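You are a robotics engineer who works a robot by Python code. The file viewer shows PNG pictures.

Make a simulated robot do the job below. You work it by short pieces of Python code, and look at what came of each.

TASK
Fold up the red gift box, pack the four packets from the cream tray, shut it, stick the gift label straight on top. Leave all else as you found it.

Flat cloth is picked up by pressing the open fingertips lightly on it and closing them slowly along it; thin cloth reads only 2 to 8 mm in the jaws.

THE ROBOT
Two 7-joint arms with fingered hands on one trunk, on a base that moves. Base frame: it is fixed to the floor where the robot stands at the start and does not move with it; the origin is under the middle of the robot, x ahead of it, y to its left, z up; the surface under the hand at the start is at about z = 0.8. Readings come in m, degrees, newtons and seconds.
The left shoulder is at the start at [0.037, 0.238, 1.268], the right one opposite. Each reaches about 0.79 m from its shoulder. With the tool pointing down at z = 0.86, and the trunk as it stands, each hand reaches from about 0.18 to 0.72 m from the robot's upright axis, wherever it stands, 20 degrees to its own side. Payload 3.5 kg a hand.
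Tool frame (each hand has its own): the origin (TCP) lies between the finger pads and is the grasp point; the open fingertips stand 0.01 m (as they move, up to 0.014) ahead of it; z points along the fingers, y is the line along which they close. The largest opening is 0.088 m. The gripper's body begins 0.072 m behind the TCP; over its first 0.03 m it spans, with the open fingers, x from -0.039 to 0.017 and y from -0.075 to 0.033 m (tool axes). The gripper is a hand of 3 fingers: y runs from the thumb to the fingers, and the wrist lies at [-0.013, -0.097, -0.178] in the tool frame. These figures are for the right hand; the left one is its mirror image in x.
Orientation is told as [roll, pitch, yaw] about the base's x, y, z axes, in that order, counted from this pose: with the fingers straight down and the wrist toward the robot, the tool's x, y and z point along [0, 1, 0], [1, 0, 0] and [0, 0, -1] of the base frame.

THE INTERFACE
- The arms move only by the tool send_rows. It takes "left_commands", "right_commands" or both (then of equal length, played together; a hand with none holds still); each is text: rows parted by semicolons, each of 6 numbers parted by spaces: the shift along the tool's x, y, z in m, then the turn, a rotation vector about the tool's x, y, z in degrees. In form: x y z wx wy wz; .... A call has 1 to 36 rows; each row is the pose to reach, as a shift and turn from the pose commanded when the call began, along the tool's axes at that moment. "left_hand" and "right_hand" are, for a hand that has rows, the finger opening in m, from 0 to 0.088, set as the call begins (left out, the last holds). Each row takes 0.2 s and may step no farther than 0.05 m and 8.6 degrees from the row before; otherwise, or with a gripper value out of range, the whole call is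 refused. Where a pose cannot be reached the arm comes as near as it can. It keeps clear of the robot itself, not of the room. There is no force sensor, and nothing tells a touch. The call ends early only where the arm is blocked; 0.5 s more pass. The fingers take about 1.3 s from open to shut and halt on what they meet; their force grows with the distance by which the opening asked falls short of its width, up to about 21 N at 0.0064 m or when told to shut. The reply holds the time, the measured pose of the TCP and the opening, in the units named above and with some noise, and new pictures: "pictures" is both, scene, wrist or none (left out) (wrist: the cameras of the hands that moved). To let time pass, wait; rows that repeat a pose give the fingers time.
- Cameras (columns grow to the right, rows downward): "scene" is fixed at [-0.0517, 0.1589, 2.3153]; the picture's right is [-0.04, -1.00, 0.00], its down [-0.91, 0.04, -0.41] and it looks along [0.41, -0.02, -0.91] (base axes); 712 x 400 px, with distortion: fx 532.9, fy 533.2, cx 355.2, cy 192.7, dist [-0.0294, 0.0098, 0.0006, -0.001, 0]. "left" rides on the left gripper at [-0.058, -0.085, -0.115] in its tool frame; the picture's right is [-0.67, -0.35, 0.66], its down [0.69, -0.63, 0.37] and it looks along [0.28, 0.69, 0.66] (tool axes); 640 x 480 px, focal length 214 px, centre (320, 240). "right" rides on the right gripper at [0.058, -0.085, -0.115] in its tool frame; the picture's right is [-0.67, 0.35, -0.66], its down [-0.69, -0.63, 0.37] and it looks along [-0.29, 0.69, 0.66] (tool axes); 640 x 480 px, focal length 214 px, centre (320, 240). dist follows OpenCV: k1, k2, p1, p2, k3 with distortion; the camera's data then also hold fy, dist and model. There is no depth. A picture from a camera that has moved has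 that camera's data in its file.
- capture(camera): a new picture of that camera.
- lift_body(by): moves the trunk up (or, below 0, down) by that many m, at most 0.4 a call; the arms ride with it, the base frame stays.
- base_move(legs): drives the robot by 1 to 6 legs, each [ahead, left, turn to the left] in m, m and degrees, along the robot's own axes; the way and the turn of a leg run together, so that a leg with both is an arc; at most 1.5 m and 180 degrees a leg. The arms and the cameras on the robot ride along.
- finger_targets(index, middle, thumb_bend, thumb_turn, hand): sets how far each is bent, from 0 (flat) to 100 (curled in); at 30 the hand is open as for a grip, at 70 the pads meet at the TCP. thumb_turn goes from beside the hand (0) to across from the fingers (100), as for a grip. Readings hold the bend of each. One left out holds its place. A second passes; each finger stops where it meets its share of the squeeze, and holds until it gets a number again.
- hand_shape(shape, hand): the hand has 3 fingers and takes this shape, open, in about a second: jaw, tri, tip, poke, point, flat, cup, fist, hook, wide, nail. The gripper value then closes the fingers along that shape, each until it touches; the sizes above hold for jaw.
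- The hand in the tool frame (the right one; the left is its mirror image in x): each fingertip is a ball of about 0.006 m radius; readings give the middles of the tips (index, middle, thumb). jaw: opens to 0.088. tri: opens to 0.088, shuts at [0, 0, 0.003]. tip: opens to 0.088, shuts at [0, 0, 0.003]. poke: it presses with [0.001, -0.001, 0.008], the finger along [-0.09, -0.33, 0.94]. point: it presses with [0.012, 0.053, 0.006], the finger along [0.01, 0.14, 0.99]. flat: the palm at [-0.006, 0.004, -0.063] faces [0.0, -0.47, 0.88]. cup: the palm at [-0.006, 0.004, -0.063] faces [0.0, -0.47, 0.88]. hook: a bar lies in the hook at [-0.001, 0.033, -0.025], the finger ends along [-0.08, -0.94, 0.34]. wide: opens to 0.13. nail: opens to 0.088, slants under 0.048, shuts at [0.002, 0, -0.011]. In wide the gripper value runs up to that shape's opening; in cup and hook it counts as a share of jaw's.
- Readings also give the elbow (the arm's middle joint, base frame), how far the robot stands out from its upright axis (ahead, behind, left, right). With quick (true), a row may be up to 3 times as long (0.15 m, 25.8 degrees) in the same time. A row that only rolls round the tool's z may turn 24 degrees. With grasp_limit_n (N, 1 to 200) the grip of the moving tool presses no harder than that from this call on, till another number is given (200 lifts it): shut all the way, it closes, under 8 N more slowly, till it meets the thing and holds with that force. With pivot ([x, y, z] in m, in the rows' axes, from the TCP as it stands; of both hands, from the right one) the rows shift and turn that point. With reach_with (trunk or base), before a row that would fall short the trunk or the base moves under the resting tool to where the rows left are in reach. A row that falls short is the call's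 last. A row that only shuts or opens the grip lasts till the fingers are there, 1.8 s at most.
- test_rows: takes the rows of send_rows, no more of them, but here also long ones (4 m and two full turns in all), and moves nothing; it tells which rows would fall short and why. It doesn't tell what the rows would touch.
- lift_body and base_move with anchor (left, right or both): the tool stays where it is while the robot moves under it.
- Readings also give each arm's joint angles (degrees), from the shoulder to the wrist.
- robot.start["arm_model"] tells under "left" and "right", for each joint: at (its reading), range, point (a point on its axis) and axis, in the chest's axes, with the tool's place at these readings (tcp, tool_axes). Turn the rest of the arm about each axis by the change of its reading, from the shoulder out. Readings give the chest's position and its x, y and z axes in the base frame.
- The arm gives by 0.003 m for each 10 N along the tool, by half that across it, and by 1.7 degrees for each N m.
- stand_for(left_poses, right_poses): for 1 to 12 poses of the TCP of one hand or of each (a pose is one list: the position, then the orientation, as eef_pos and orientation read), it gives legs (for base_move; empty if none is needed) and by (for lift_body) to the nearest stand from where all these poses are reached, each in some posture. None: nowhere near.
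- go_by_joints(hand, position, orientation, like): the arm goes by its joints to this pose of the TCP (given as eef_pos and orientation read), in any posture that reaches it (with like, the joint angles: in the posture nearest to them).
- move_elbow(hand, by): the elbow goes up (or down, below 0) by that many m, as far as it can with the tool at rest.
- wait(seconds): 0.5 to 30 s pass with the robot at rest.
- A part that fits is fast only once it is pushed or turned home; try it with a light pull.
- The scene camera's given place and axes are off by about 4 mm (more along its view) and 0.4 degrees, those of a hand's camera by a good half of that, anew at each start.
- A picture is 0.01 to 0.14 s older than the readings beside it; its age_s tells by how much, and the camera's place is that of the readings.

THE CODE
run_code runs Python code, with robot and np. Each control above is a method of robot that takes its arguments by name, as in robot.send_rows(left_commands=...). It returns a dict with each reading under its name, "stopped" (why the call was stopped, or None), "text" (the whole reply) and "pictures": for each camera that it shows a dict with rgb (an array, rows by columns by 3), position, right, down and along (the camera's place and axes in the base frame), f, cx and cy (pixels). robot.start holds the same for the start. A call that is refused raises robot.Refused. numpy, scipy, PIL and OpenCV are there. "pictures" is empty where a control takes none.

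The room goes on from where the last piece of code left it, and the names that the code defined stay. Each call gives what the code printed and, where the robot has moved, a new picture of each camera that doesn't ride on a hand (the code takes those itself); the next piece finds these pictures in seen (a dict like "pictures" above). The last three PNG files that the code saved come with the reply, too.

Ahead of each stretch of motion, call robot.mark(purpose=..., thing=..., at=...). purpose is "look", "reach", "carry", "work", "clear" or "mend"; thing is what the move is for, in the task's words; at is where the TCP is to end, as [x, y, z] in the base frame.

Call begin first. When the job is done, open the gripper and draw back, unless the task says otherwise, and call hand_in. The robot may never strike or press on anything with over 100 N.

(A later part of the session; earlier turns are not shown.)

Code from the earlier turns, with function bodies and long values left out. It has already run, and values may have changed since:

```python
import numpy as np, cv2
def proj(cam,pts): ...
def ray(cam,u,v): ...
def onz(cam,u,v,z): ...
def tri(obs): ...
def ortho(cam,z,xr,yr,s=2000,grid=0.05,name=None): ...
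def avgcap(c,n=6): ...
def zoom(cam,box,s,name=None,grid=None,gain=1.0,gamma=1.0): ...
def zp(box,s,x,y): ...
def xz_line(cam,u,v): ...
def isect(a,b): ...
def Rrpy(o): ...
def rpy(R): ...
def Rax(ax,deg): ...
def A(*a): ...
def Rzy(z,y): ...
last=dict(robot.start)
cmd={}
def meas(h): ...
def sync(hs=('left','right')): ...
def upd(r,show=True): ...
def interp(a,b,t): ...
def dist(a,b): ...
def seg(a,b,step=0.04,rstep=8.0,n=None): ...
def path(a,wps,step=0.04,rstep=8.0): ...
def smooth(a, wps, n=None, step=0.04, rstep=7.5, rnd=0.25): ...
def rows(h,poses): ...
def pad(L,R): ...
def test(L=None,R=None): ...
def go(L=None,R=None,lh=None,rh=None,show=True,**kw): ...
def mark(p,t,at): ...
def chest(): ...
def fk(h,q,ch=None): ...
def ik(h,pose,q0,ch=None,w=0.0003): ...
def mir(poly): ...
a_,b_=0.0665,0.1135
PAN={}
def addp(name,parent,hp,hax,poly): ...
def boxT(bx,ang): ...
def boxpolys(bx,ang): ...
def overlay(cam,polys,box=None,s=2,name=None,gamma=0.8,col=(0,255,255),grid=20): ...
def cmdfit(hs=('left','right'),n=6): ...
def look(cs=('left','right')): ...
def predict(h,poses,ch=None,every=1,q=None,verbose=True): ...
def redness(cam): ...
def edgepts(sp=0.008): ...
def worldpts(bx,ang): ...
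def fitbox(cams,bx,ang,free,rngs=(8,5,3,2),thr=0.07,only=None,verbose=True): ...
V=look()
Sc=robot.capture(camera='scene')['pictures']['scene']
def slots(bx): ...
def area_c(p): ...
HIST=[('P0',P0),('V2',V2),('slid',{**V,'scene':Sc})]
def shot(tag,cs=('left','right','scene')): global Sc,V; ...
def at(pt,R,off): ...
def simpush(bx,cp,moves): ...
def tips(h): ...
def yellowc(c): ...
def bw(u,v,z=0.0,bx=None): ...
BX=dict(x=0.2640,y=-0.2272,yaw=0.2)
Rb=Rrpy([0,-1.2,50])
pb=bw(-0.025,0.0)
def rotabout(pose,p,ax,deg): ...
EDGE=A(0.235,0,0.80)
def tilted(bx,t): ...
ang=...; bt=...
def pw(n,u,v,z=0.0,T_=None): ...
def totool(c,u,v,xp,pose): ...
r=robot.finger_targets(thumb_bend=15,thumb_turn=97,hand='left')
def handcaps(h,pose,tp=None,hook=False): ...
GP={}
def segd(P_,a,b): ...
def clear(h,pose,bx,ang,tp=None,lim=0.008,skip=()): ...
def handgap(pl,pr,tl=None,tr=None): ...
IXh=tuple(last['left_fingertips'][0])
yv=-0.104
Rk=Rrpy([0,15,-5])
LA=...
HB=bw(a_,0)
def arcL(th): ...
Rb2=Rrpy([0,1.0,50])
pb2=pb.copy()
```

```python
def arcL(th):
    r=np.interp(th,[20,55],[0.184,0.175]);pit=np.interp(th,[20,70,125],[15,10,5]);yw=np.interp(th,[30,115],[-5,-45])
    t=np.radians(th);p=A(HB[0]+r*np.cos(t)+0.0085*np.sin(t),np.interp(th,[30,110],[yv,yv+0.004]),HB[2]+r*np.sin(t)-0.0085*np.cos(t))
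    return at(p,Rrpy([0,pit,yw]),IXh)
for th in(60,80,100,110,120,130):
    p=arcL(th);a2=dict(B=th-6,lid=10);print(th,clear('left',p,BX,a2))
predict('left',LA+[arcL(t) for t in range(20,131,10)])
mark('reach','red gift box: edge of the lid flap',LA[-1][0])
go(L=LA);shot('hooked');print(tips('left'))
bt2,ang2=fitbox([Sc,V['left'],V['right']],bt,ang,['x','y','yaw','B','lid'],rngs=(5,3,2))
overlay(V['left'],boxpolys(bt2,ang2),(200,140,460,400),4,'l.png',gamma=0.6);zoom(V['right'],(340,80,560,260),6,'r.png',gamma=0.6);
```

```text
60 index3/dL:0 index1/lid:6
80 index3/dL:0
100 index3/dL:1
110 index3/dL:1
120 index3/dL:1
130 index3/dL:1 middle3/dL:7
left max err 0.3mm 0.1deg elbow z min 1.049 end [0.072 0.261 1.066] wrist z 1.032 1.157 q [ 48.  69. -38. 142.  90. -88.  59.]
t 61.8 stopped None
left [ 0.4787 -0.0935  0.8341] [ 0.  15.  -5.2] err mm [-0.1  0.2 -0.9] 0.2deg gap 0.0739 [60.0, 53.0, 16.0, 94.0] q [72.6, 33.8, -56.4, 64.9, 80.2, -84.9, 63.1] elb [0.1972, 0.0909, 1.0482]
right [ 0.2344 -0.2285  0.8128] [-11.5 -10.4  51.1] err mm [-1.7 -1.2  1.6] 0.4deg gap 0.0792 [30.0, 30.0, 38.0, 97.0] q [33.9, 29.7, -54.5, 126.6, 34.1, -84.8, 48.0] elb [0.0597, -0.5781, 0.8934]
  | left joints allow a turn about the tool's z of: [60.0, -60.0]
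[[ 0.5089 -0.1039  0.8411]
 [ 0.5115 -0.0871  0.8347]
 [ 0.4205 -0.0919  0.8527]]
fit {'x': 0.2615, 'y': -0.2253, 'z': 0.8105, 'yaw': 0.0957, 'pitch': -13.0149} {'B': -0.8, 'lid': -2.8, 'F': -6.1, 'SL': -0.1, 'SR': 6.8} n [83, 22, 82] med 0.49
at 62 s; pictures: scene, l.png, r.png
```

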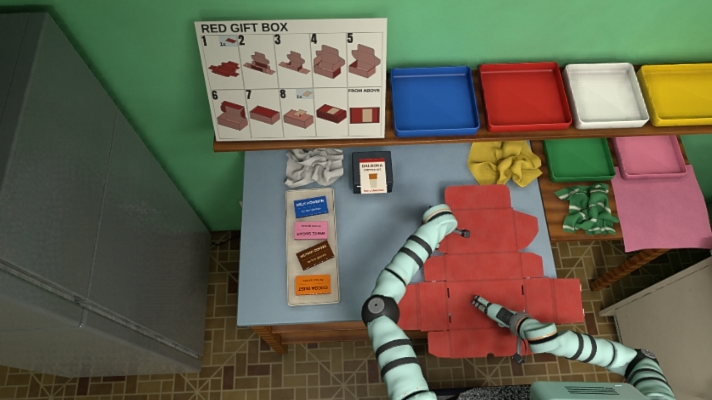

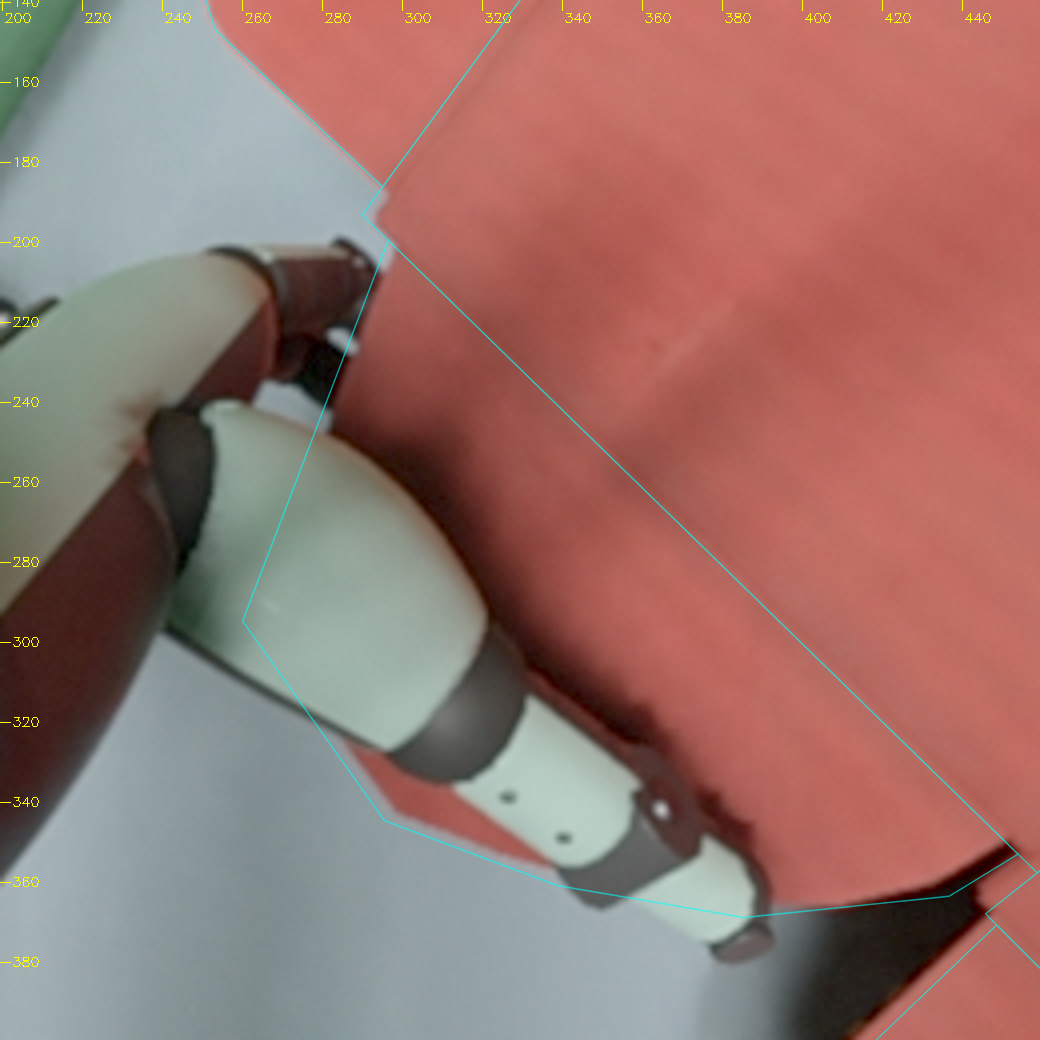

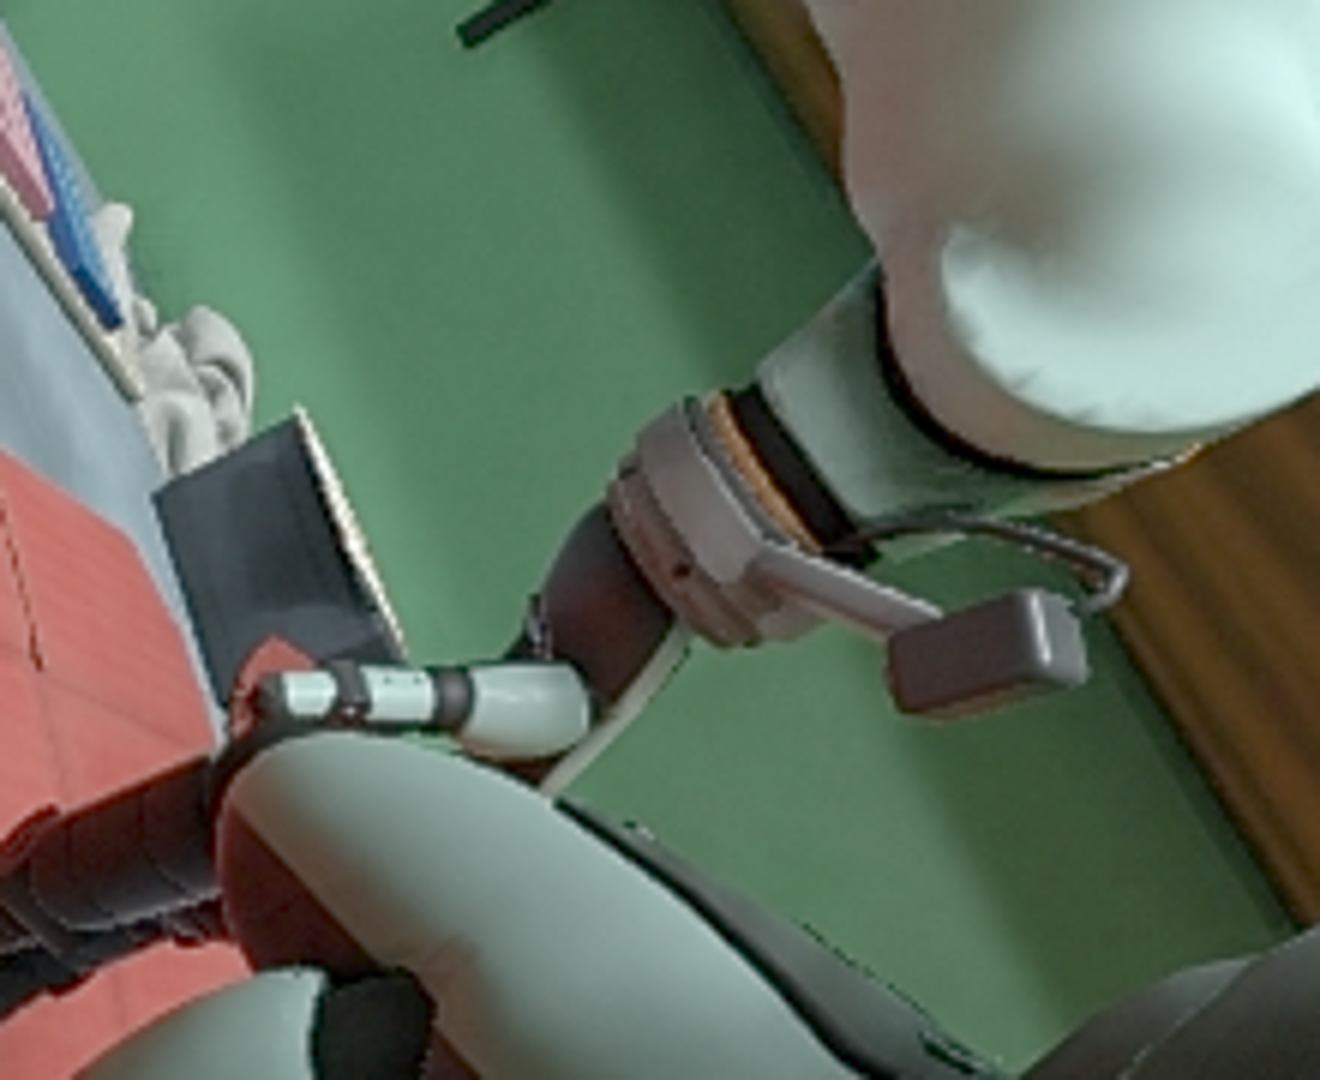

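```python
Rback=[rotabout((pb,Rb),EDGE,'y',-t) for t in (12,8.5,5,2)]+[(pb2,Rb2)]
Lb=seg(cmd['left'],arcL(21),n=5)
Lb+=[arcL(t) for t in np.linspace(21,65,9)[1:]]
mark('work','red gift box: back wall folded up',Lb[-1][0])
go(Lb,Rback);shot('B65');print(tips('left'),tips('right'))
bt2,ang2=fitbox([Sc,V['left'],V['right']],BX,dict(B=58,lid=8),['x','y','yaw','pitch','B','lid'],rngs=(20,14,8,5,3,2))
overlay(Sc,boxpolys(bt2,ang2),(300,140,620,400),4,'a.png');overlay(V['right'],boxpolys(bt2,ang2),None,2,'r.png');overlay(V['left'],boxpolys(bt2,ang2),None,2,'l.png');
```

```text
t 65.5 stopped None
left [ 0.3884 -0.0842  0.9475] [ -0.3  10.5 -21.5] err mm [ 1.7 -0.1 -0.6] 0.3deg gap 0.0753 [58.0, 53.0, 12.0, 94.0] q [72.9, 54.3, -52.6, 102.4, 94.2, -94.1, 67.5] elb [0.1671, 0.1812, 1.0999]
right [ 0.238  -0.226   0.8117] [ 0.1  0.2 50. ] err mm [-1.   1.3  2.2] 0.8deg gap 0.0877 [30.0, 30.0, 33.0, 97.0] q [40.7, 29.1, -50.0, 120.1, 58.1, -91.2, 50.9] elb [0.0919, -0.5715, 0.9125]
  | left joints allow a turn about the tool's z of: [100.0, -110.0] / right joints allow a turn about the tool's z of: [70.0, -280.0]
[[ 0.4145 -0.1023  0.9562]
 [ 0.4215 -0.0872  0.9506]
 [ 0.3318 -0.0659  0.9615]] [[ 0.2654 -0.1851  0.8096]
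 [ 0.2772 -0.1936  0.8082]
 [ 0.2051 -0.2646  0.8103]]
fit {'x': 0.2635, 'y': -0.2233, 'yaw': 0.1085, 'pitch': 0.0692} {'B': 61.3, 'lid': 4.5} n [88, 43, 92] med 0.48
at 65 s; pictures: scene, a.png, r.png, l.png
```

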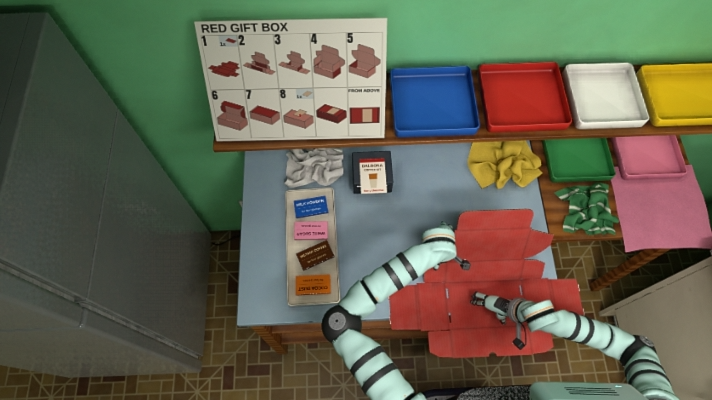

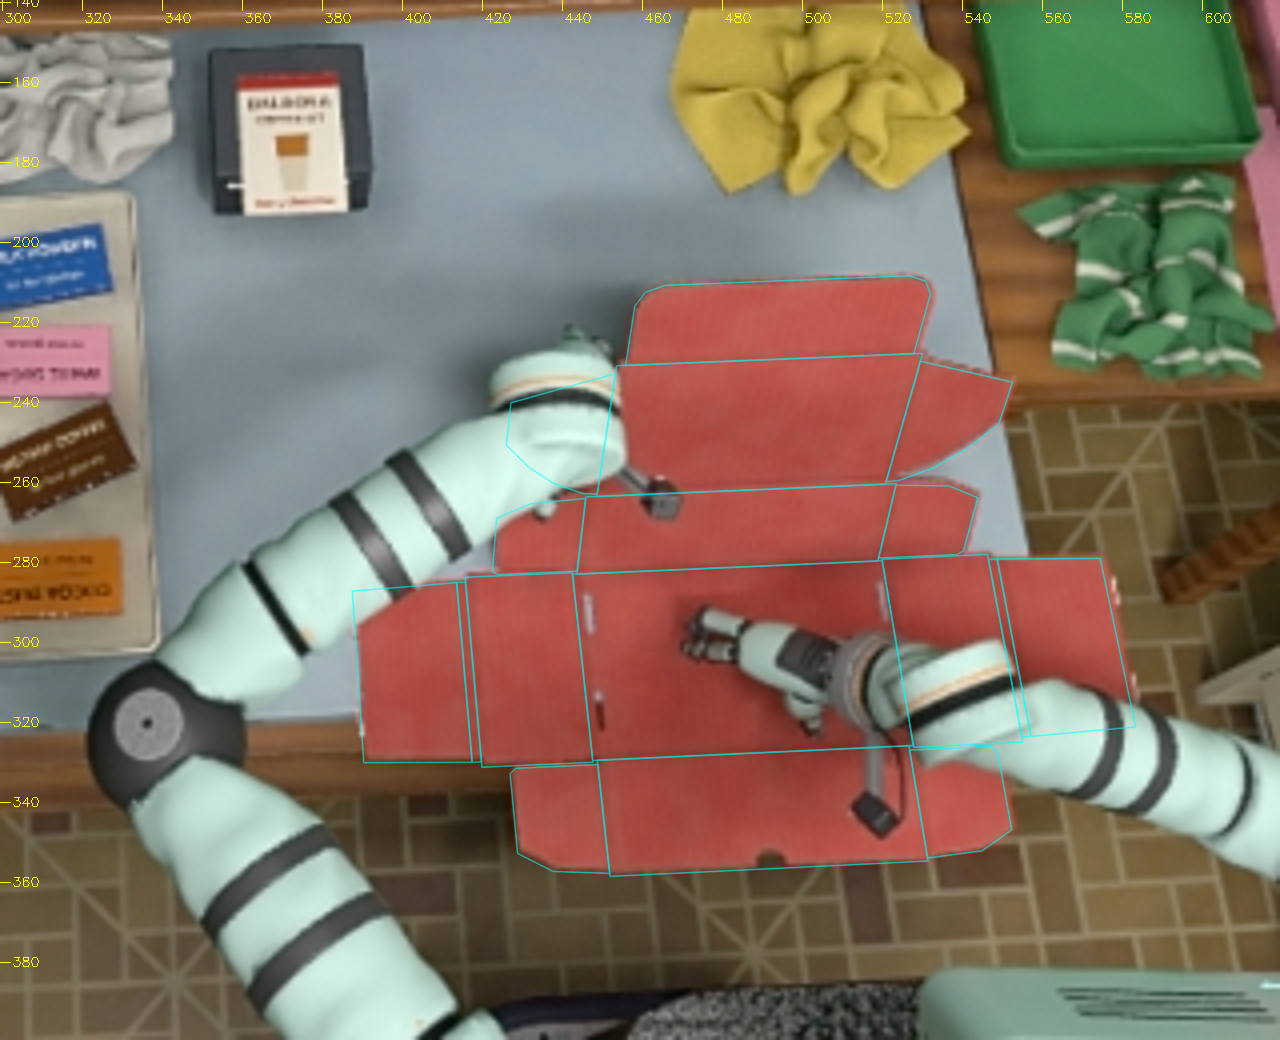

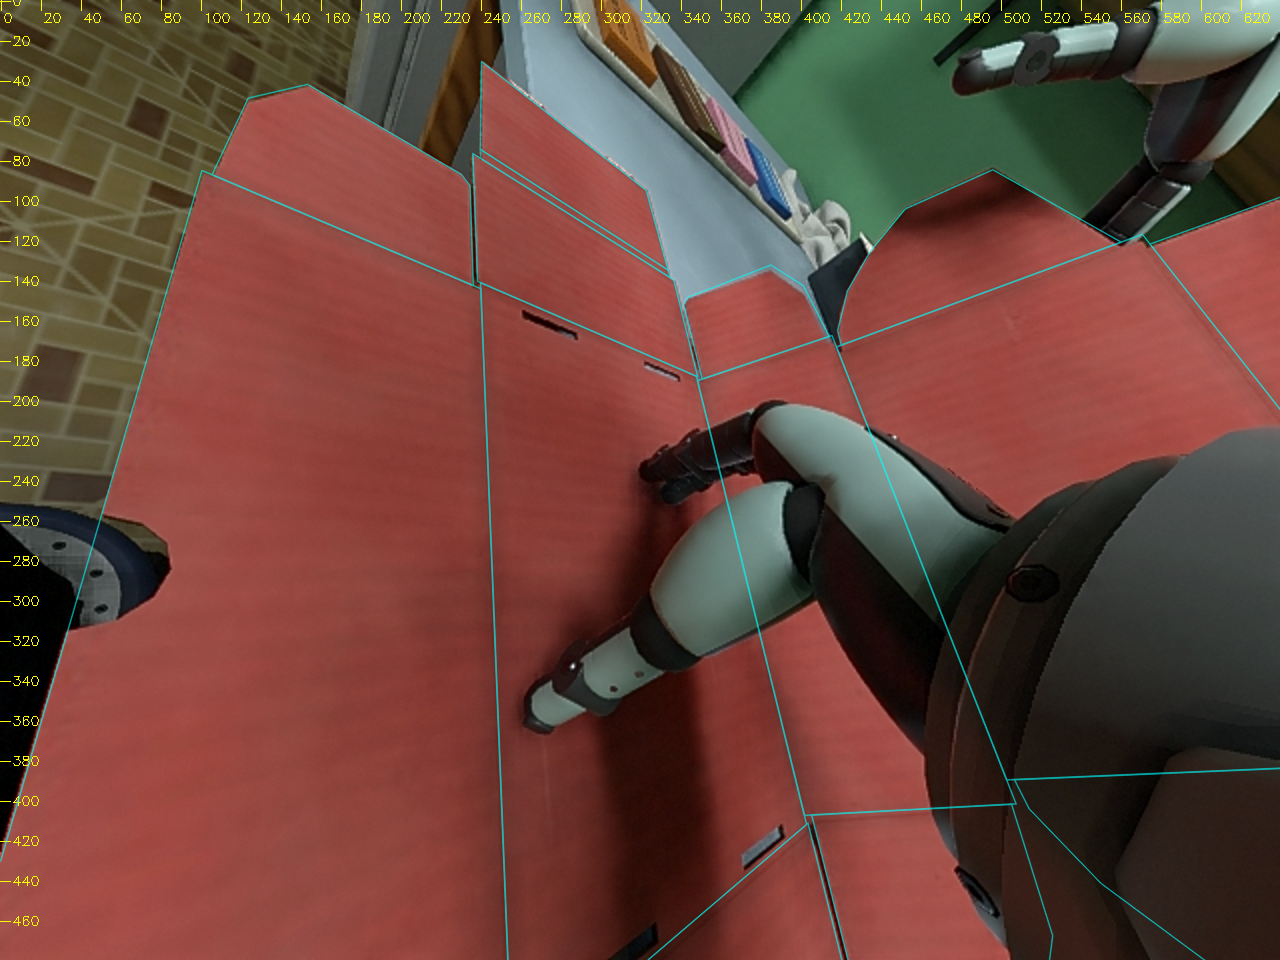

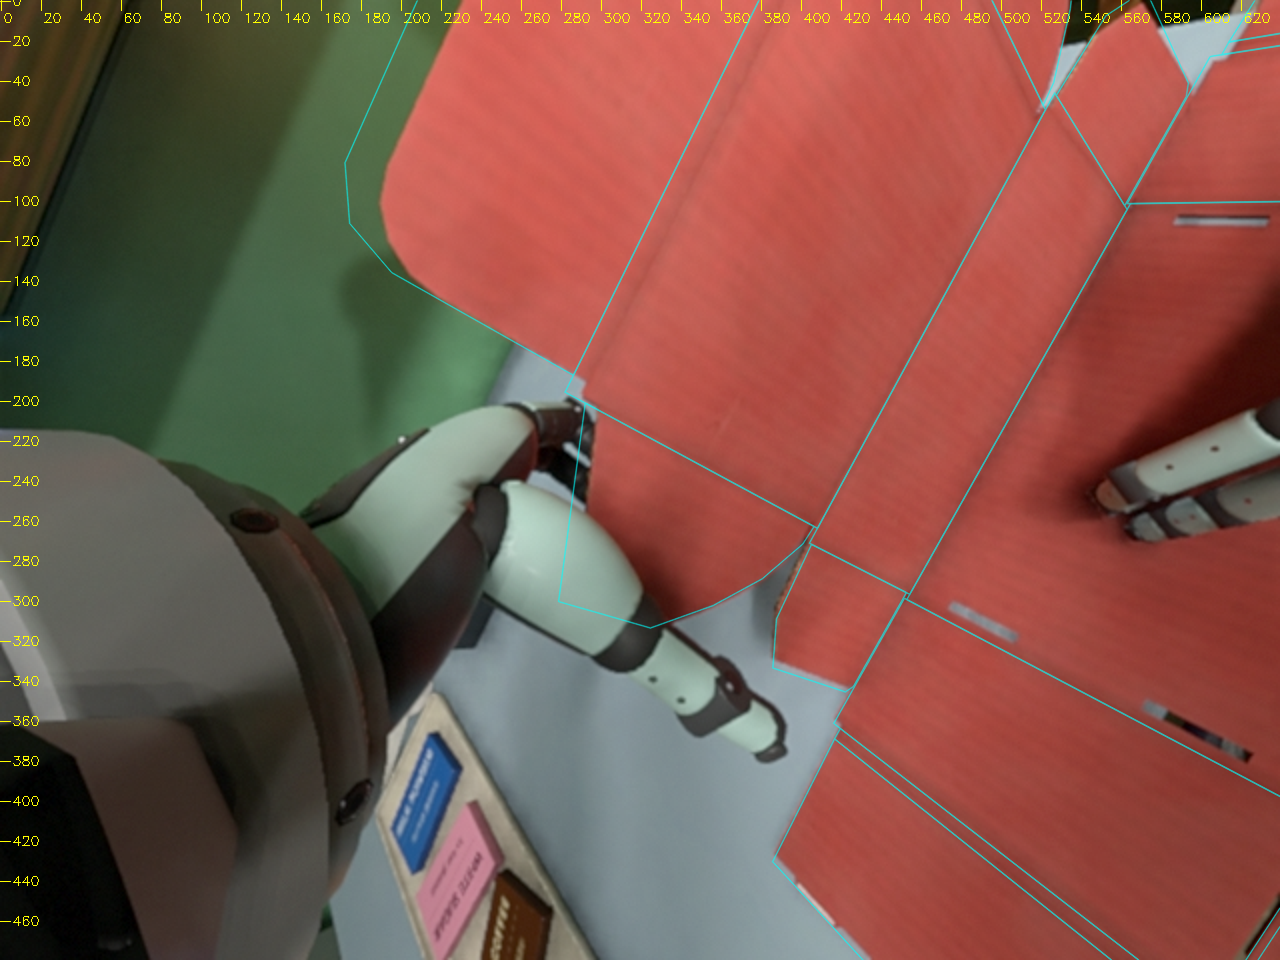

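```python
BX=dict(x=0.2630,y=-0.2240,yaw=0.1)
Lb=[arcL(t) for t in np.linspace(65,106,8)[1:]]
mark('work','red gift box: back wall folded up',Lb[-1][0])
go(Lb);shot('B106')
bt2,ang2=fitbox([Sc,V['right']],BX,dict(B=102,lid=5),['x','y','yaw','pitch','B','lid'],rngs=(14,8,5,3,2))
p=cmd['left']
Lb=seg(p,(p[0]+[0.075,0.004,0.0],p[1]),step=0.02)
mark('clear','red gift box: back wall let go',Lb[-1][0])
go(Lb);shot('Bback')
bt2,ang2=fitbox([Sc,V['right']],BX,dict(B=88,lid=0),['x','y','yaw','pitch','B','lid'],rngs=(24,14,8,5,3,2))
overlay(Sc,boxpolys(bt2,ang2),(300,140,620,400),4,'a.png');overlay(V['right'],boxpolys(bt2,ang2),None,2,'r.png');overlay(V['left'],boxpolys(bt2,ang2),None,2,'l.png');print(tips('left'))
```

```text
t 67.5 stopped None
left [ 0.2741 -0.0732  0.9599] [ -0.1   6.9 -40.8] err mm [ 1.2  1.9 -1.8] 0.2deg gap 0.0747 [59.0, 53.0, 12.0, 94.0] q [63.6, 68.9, -45.6, 129.6, 98.0, -86.8, 58.1] elb [0.111, 0.2472, 1.1064]
right [ 0.2379 -0.2263  0.812 ] [ 0.1  0.4 50. ] err mm [-1.1  1.   2.5] 0.6deg gap 0.0878 [30.0, 30.0, 30.0, 97.0] q [40.7, 29.1, -50.0, 120.1, 58.2, -91.4, 51.0] elb [0.0919, -0.5715, 0.9125]
  | left joints allow a turn about the tool's z of: [90.0, -130.0]
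fit {'x': 0.2695, 'y': -0.2238, 'yaw': -0.1466, 'pitch': 0.5283} {'B': 104.9, 'lid': 0.0} n [310, 46] med 0.19
t 69.3 stopped None
left [ 0.3479 -0.0719  0.9619] [ -0.1   6.8 -40.6] err mm [-0.  -0.8  0.2] 0.2deg gap 0.0745 [59.0, 53.0, 11.0, 94.0] q [66.7, 61.4, -45.5, 112.0, 99.5, -87.6, 46.4] elb [0.1362, 0.2184, 1.0953]
right [ 0.2378 -0.2259  0.8121] [ 0.1  0.3 50.1] err mm [-1.2  1.4  2.6] 0.7deg gap 0.0878 [30.0, 30.0, 30.0, 97.0] q [40.8, 29.1, -50.0, 120.3, 58.3, -91.6, 51.1] elb [0.0919, -0.5715, 0.9125]
  | left joints allow a turn about the tool's z of: [90.0, -130.0]
fit {'x': 0.263, 'y': -0.2216, 'yaw': -0.1117, 'pitch': -0.5597} {'B': 78.5, 'lid': 1.6} n [74, 88] med 0.32
[[ 0.3658 -0.0964  0.9724]
 [ 0.378  -0.0854  0.9671]
 [ 0.2998 -0.0356  0.972 ]]
at 69 s; pictures: scene, a.png, r.png, l.png
```

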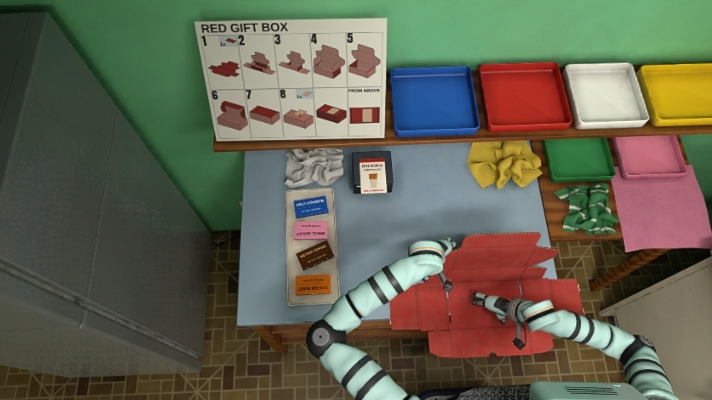

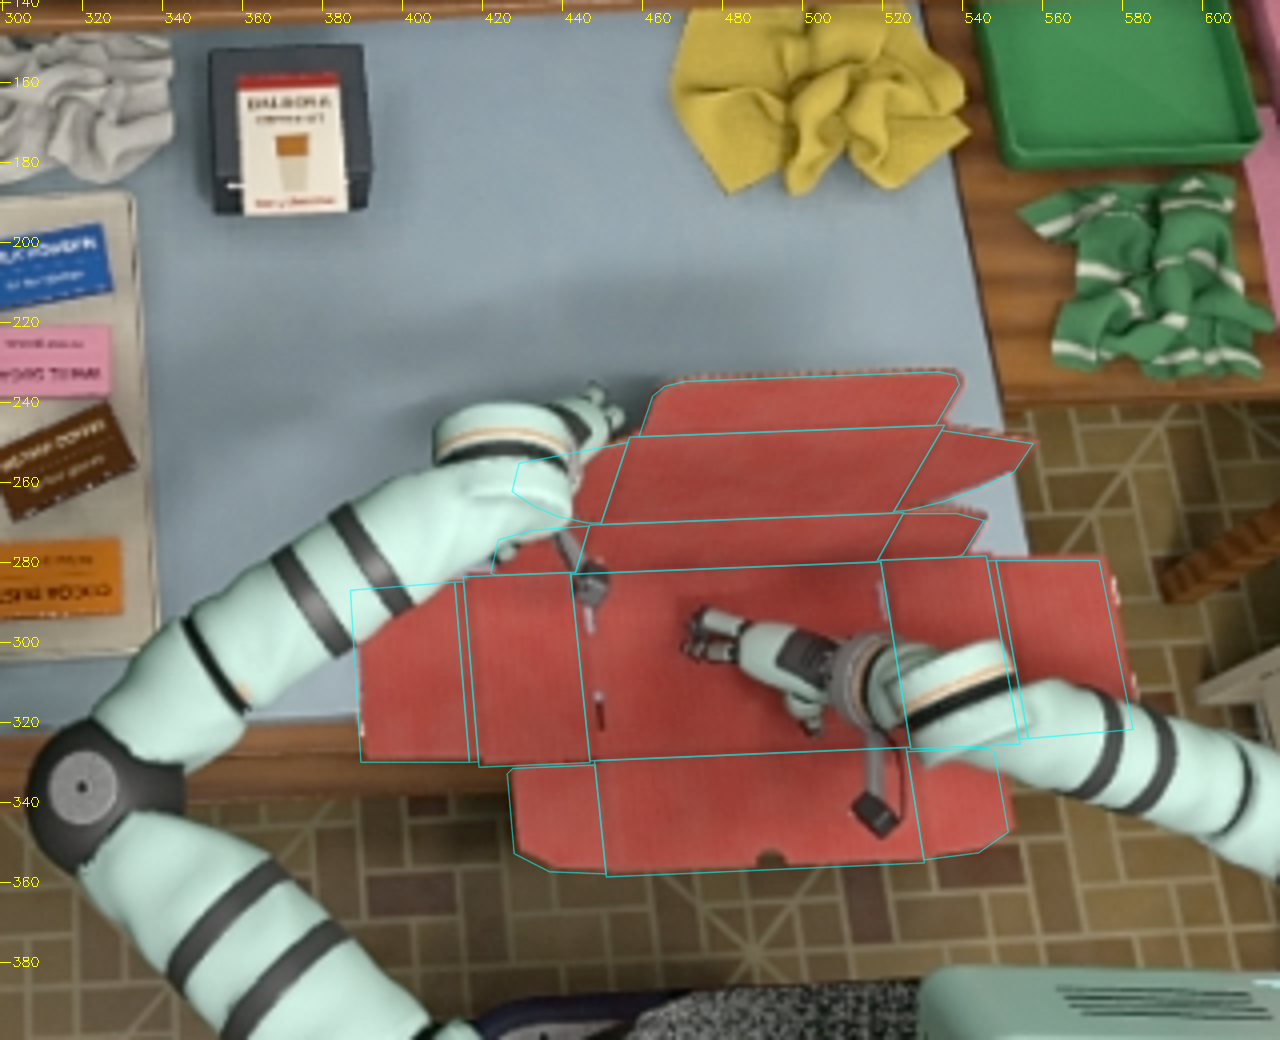

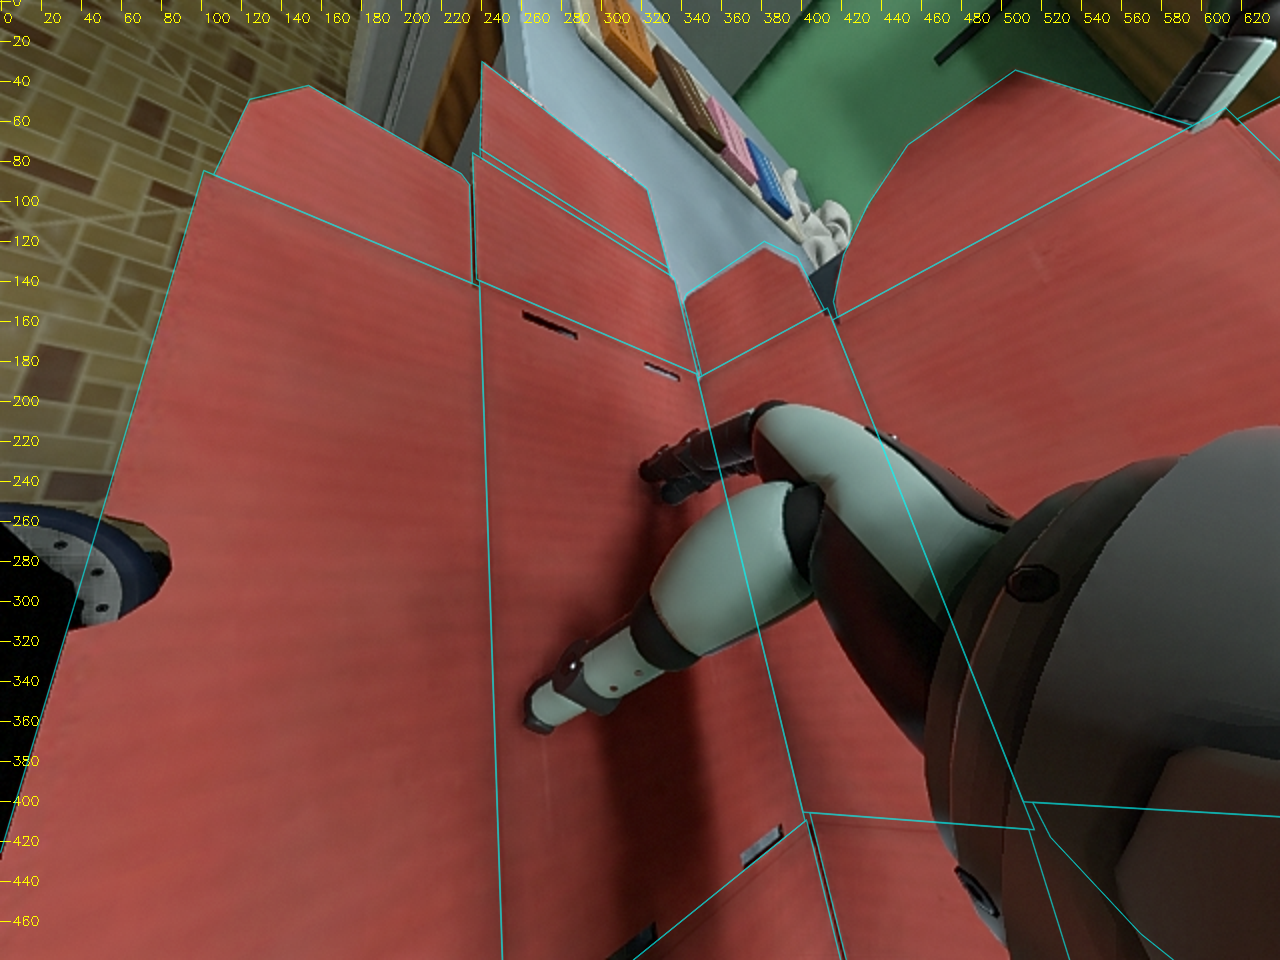

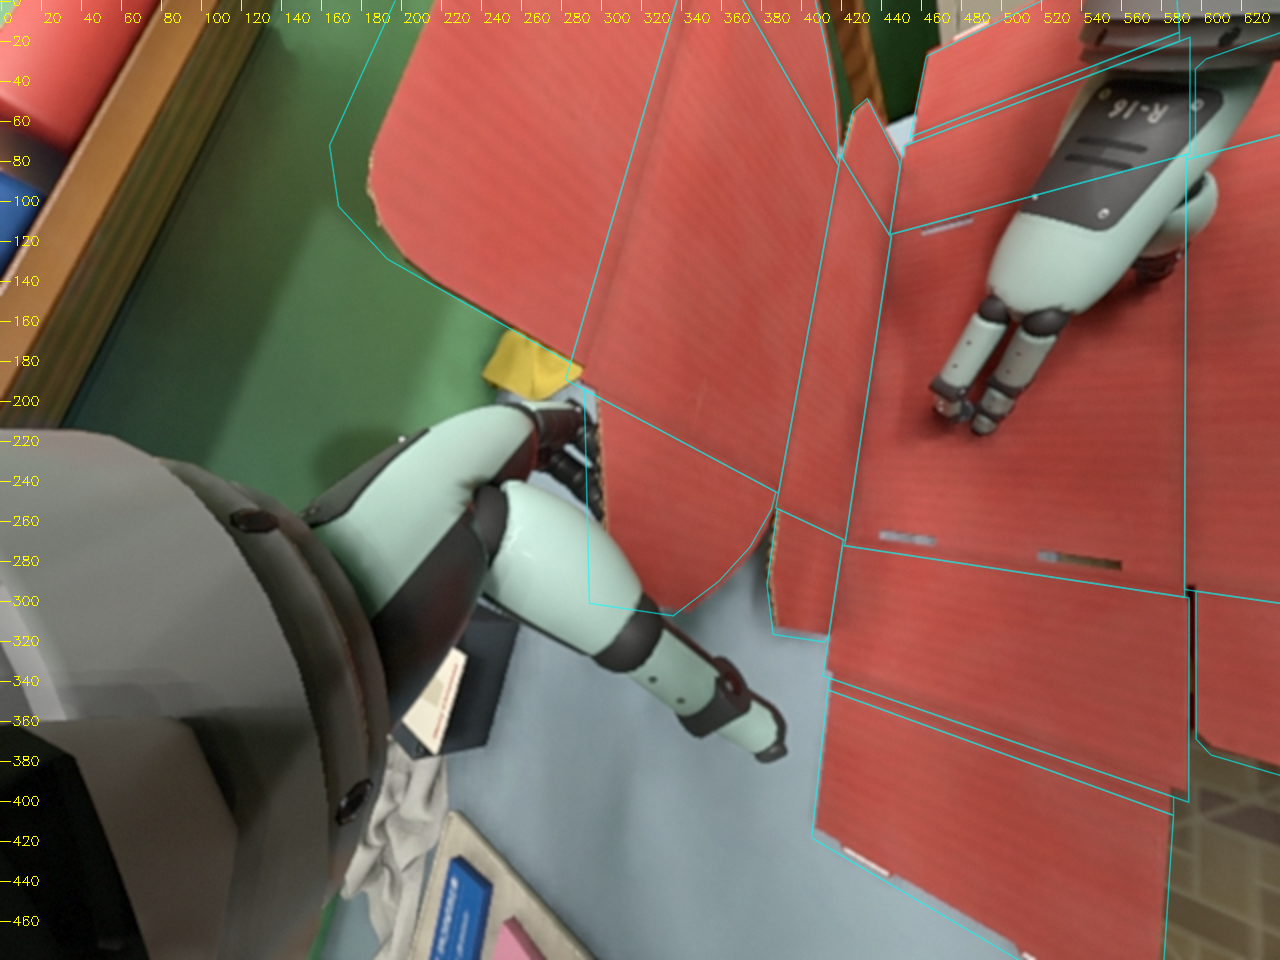

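```python
def arcLk(th,R):
    t=np.radians(th);return at(A(HB[0]+0.175*np.cos(t)+0.0085*np.sin(t),yv+0.006,HB[2]+0.175*np.sin(t)-0.0085*np.cos(t)),R,IXh)
Lb=[arcLk(t,cmd['left'][1]) for t in(75,69,64)]
mark('look','red gift box: spring-back of the back wall',Lb[-1][0])
go(Lb);shot('Bback2')
bt2,ang2=fitbox([Sc,V['right']],BX,dict(B=72,lid=0),['B','lid'],rngs=(24,14,8,5,3,2))
overlay(Sc,boxpolys(bt2,ang2),(300,140,620,400),4,'a.png');overlay(V['left'],boxpolys(bt2,ang2),None,2,'l.png');print(tips('left'))
h=[x for x in HIST if x[0]=='B106'][0][1]
b3,a3=fitbox([h['scene'],h['right']],BX,dict(B=102,lid=5),['B','lid'],rngs=(5,3,2));overlay(h['right'],boxpolys(b3,a3),None,2,'r.png');
```

```text
t 70.4 stopped None
left [ 0.3968 -0.0736  0.9444] [ -0.2   6.9 -40.7] err mm [-0.6 -0.7 -0.3] 0.3deg gap 0.0744 [59.0, 53.0, 11.0, 94.0] q [67.9, 55.1, -46.4, 99.1, 97.7, -85.9, 37.8] elb [0.1525, 0.1938, 1.0782]
right [ 0.2382 -0.226   0.8117] [ 0.1  0.3 50.1] err mm [-0.8  1.3  2.2] 0.7deg gap 0.0872 [30.0, 30.0, 30.0, 97.0] q [40.8, 29.1, -50.0, 120.3, 58.3, -91.6, 51.1] elb [0.094, -0.5694, 0.9123]
  | left joints allow a turn about the tool's z of: [90.0, -130.0]
fit {'x': 0.263, 'y': -0.224, 'yaw': 0.1} {'B': 62.3, 'lid': 1.5} n [101, 95] med 0.50
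[[ 0.4147 -0.0982  0.9548]
 [ 0.4269 -0.0872  0.9495]
 [ 0.3488 -0.0372  0.9546]]
fit {'x': 0.263, 'y': -0.224, 'yaw': 0.1} {'B': 99.8, 'lid': 4.5} n [228, 63] med 0.24
at 70 s; pictures: scene, a.png, l.png, r.png
```

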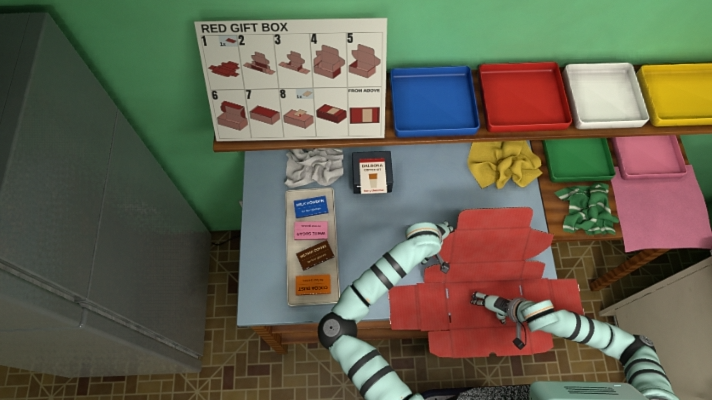

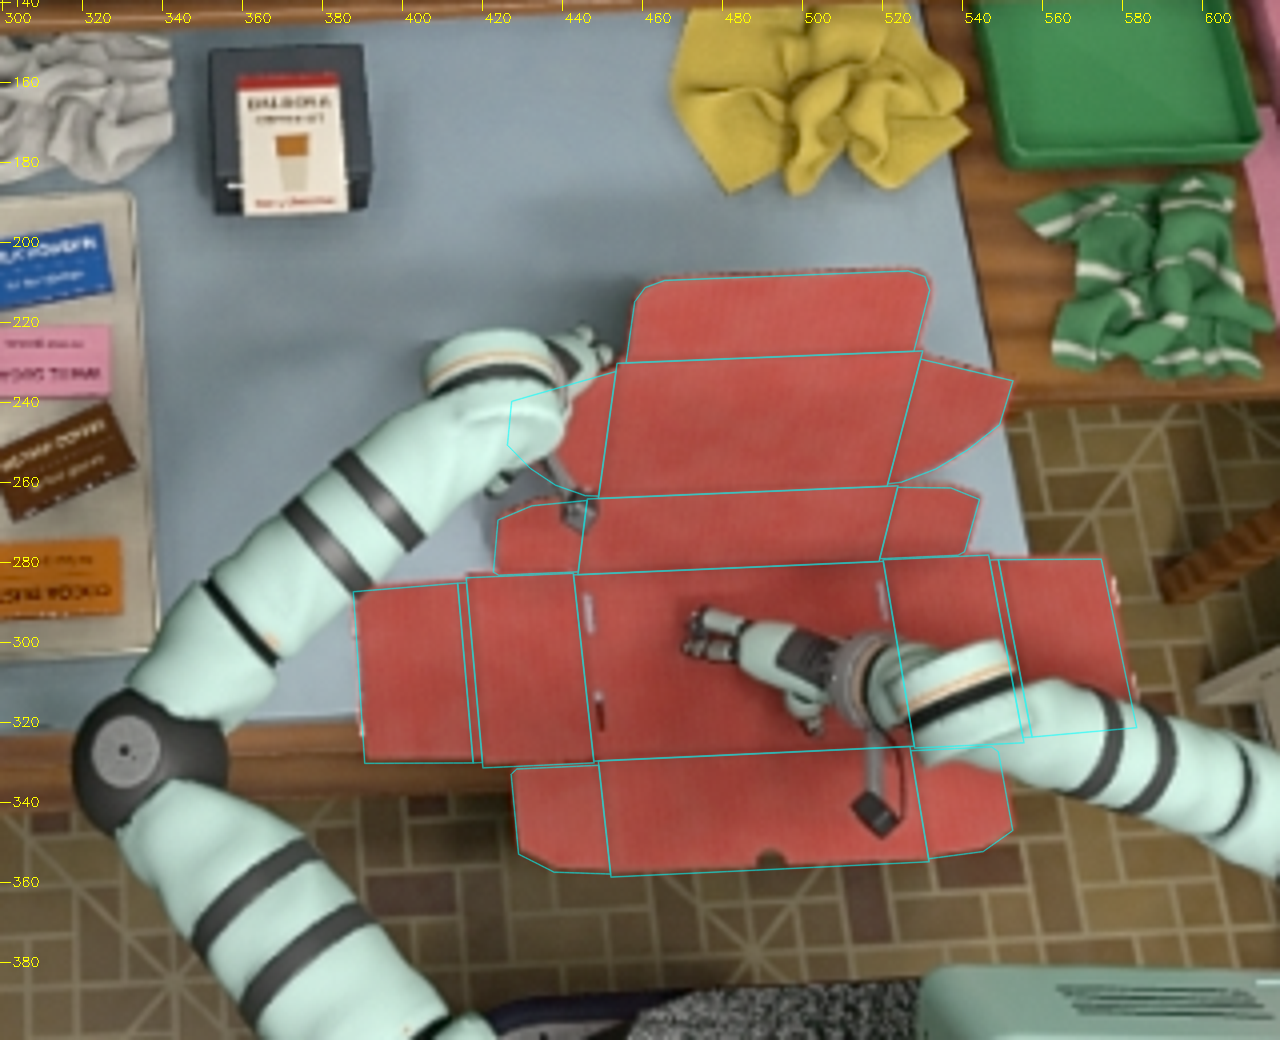

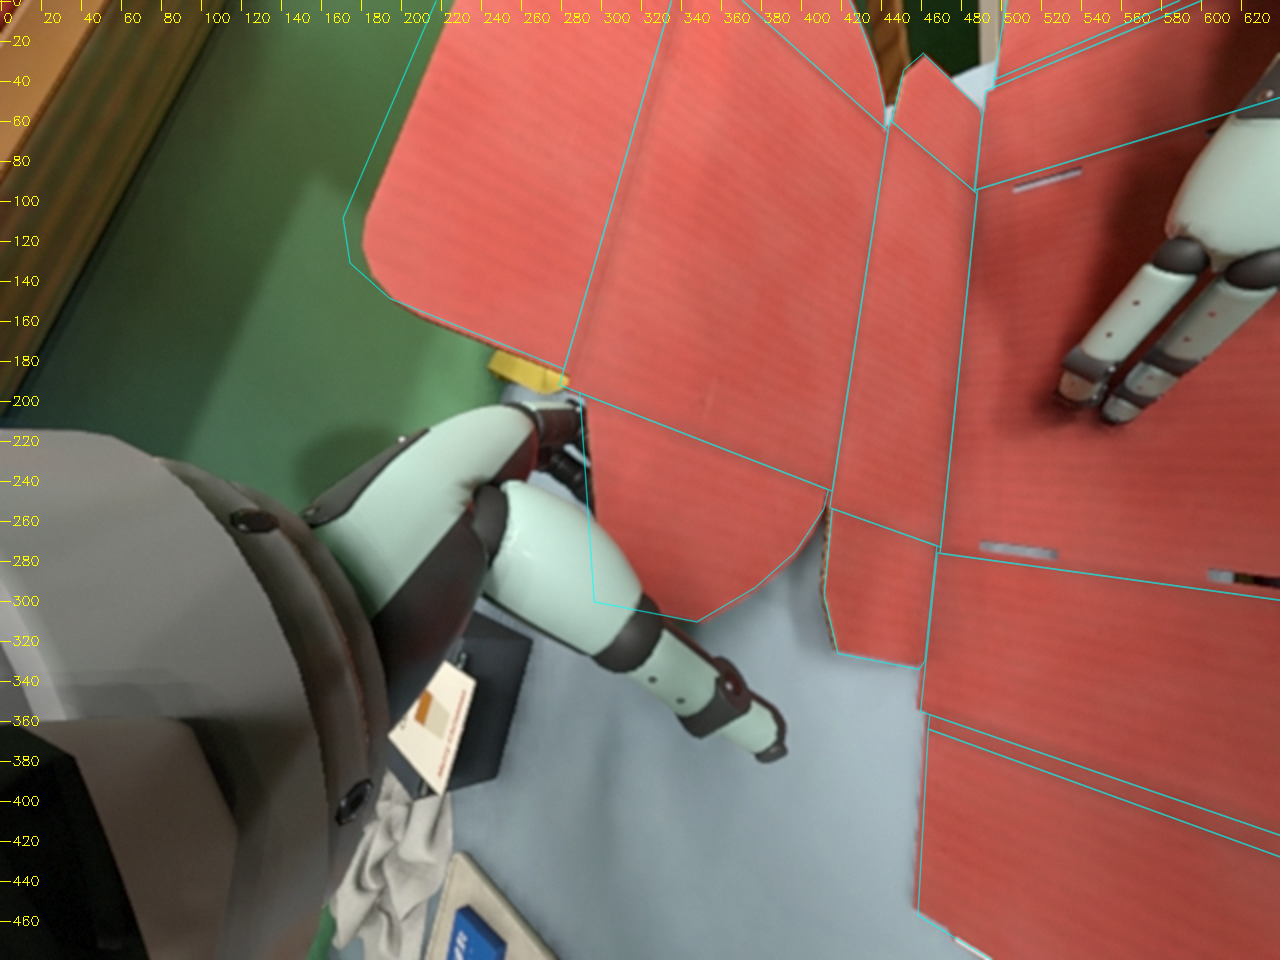

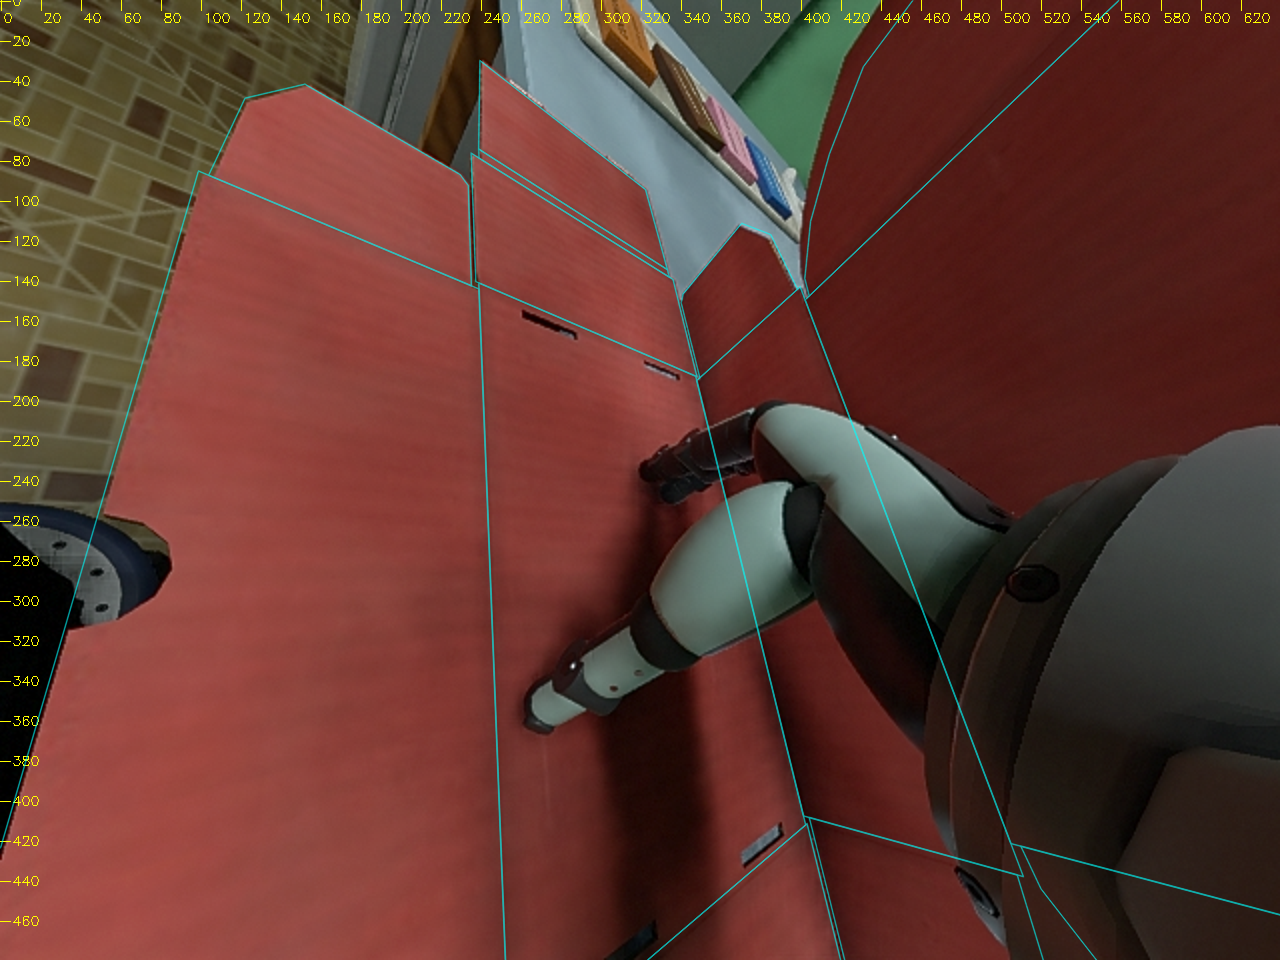

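```python
Lb=[arcL(t) for t in(58,52,46,40,35)]
Lb=[interp(arcLk(t,cmd['left'][1]),arcL(t),f) for t,f in zip((58,52,46,40,35),(.2,.4,.6,.8,1))]
Lb=[at(p[0]+p[1]@A(*IXh),p[1],IXh) for p in Lb]
mark('look','red gift box: spring-back of the back wall',Lb[-1][0])
go(Lb);shot('Bback3')
for b0 in(35,48,58): bt2,ang2=fitbox([Sc,V['right']],BX,dict(B=b0,lid=0),['B','lid'],rngs=(24,14,8,5,3,2))
overlay(Sc,boxpolys(bt2,ang2),(300,140,620,400),4,'a.png');overlay(V['left'],boxpolys(bt2,ang2),None,2,'l.png');overlay(V['right'],boxpolys(bt2,ang2),None,2,'r.png');print(tips('left'))
```

```text
Traceback (most recent call last):
  File "code41", line 6, in <module>
    go(Lb);shot('Bback3')
    ~~^^^^
  File "code6", line 88, in go
    r=robot.send_rows(**k)
Refused: row 5 steps farther than a row can; nothing moved
at 70 s; pictures: scene
```

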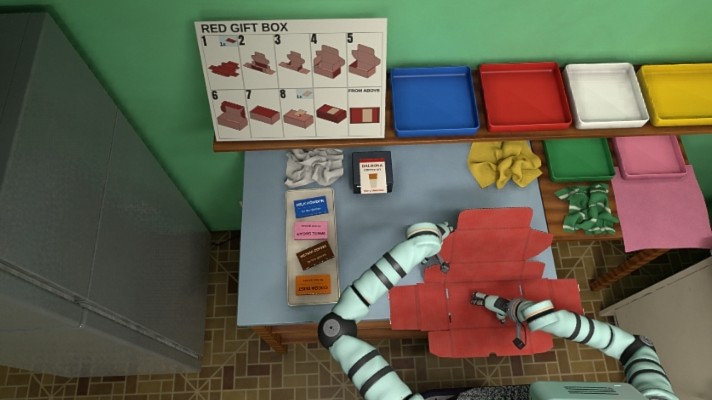

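```python
def dens(a,poses,step=0.048,rstep=8.3):
    out=[]
    for p in poses: out+=seg(a,p,step,rstep);a=p
    return out
Rc_=cmd['left'][1]
ts=np.linspace(64,38,6)[1:]
Lb=[arcLk(t,interp((A(0,0,0),Rc_),(A(0,0,0),Rrpy([0,12,-18])),(i+1)/5)[1]) for i,t in enumerate(ts)]
Lb=[(p+[0.004*(i+1)/5,-0.004*(i+1)/5,0.003*(i+1)/5],R) for i,(p,R) in enumerate(Lb)]
mark('look','red gift box: spring-back of the back wall',Lb[-1][0])
go(dens(cmd['left'],Lb));shot('Bback3')
best=[fitbox([Sc,V['right']],BX,dict(B=b0,lid=0),['B','lid'],rngs=(24,14,8,5,3,2)) for b0 in(36,48,58)]
bt2,ang2=best[1]
overlay(Sc,boxpolys(bt2,ang2),(300,140,620,400),4,'a.png');overlay(V['left'],boxpolys(bt2,ang2),None,2,'l.png');overlay(V['right'],boxpolys(bt2,ang2),None,2,'r.png');print(tips('left'))
```

```text
t 71.8 stopped None
left [ 0.451  -0.0851  0.8972] [  0.1  12.3 -17.9] err mm [ 0.1  0.2 -0.7] 0.3deg gap 0.0743 [60.0, 53.0, 11.0, 94.0] q [73.3, 43.9, -54.1, 81.4, 88.1, -88.6, 57.1] elb [0.1876, 0.14, 1.0723]
right [ 0.238  -0.2264  0.8122] [ 0.   0.2 50.1] err mm [-1.   0.9  2.7] 0.8deg gap 0.0879 [30.0, 30.0, 30.0, 97.0] q [40.8, 29.1, -50.0, 120.4, 58.2, -91.6, 51.2] elb [0.094, -0.5694, 0.9123]
  | left joints allow a turn about the tool's z of: [70.0, -100.0]
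fit {'x': 0.263, 'y': -0.224, 'yaw': 0.1} {'B': 37.9, 'lid': 0.7} n [107, 108] med 0.50
fit {'x': 0.263, 'y': -0.224, 'yaw': 0.1} {'B': 37.9, 'lid': 0.7} n [107, 108] med 0.50
fit {'x': 0.263, 'y': -0.224, 'yaw': 0.1} {'B': 37.9, 'lid': 0.7} n [107, 108] med 0.50
[[ 0.4778 -0.1011  0.9048]
 [ 0.4843 -0.0861  0.8994]
 [ 0.3938 -0.0705  0.913 ]]
at 72 s; pictures: scene, a.png, l.png, r.png
```

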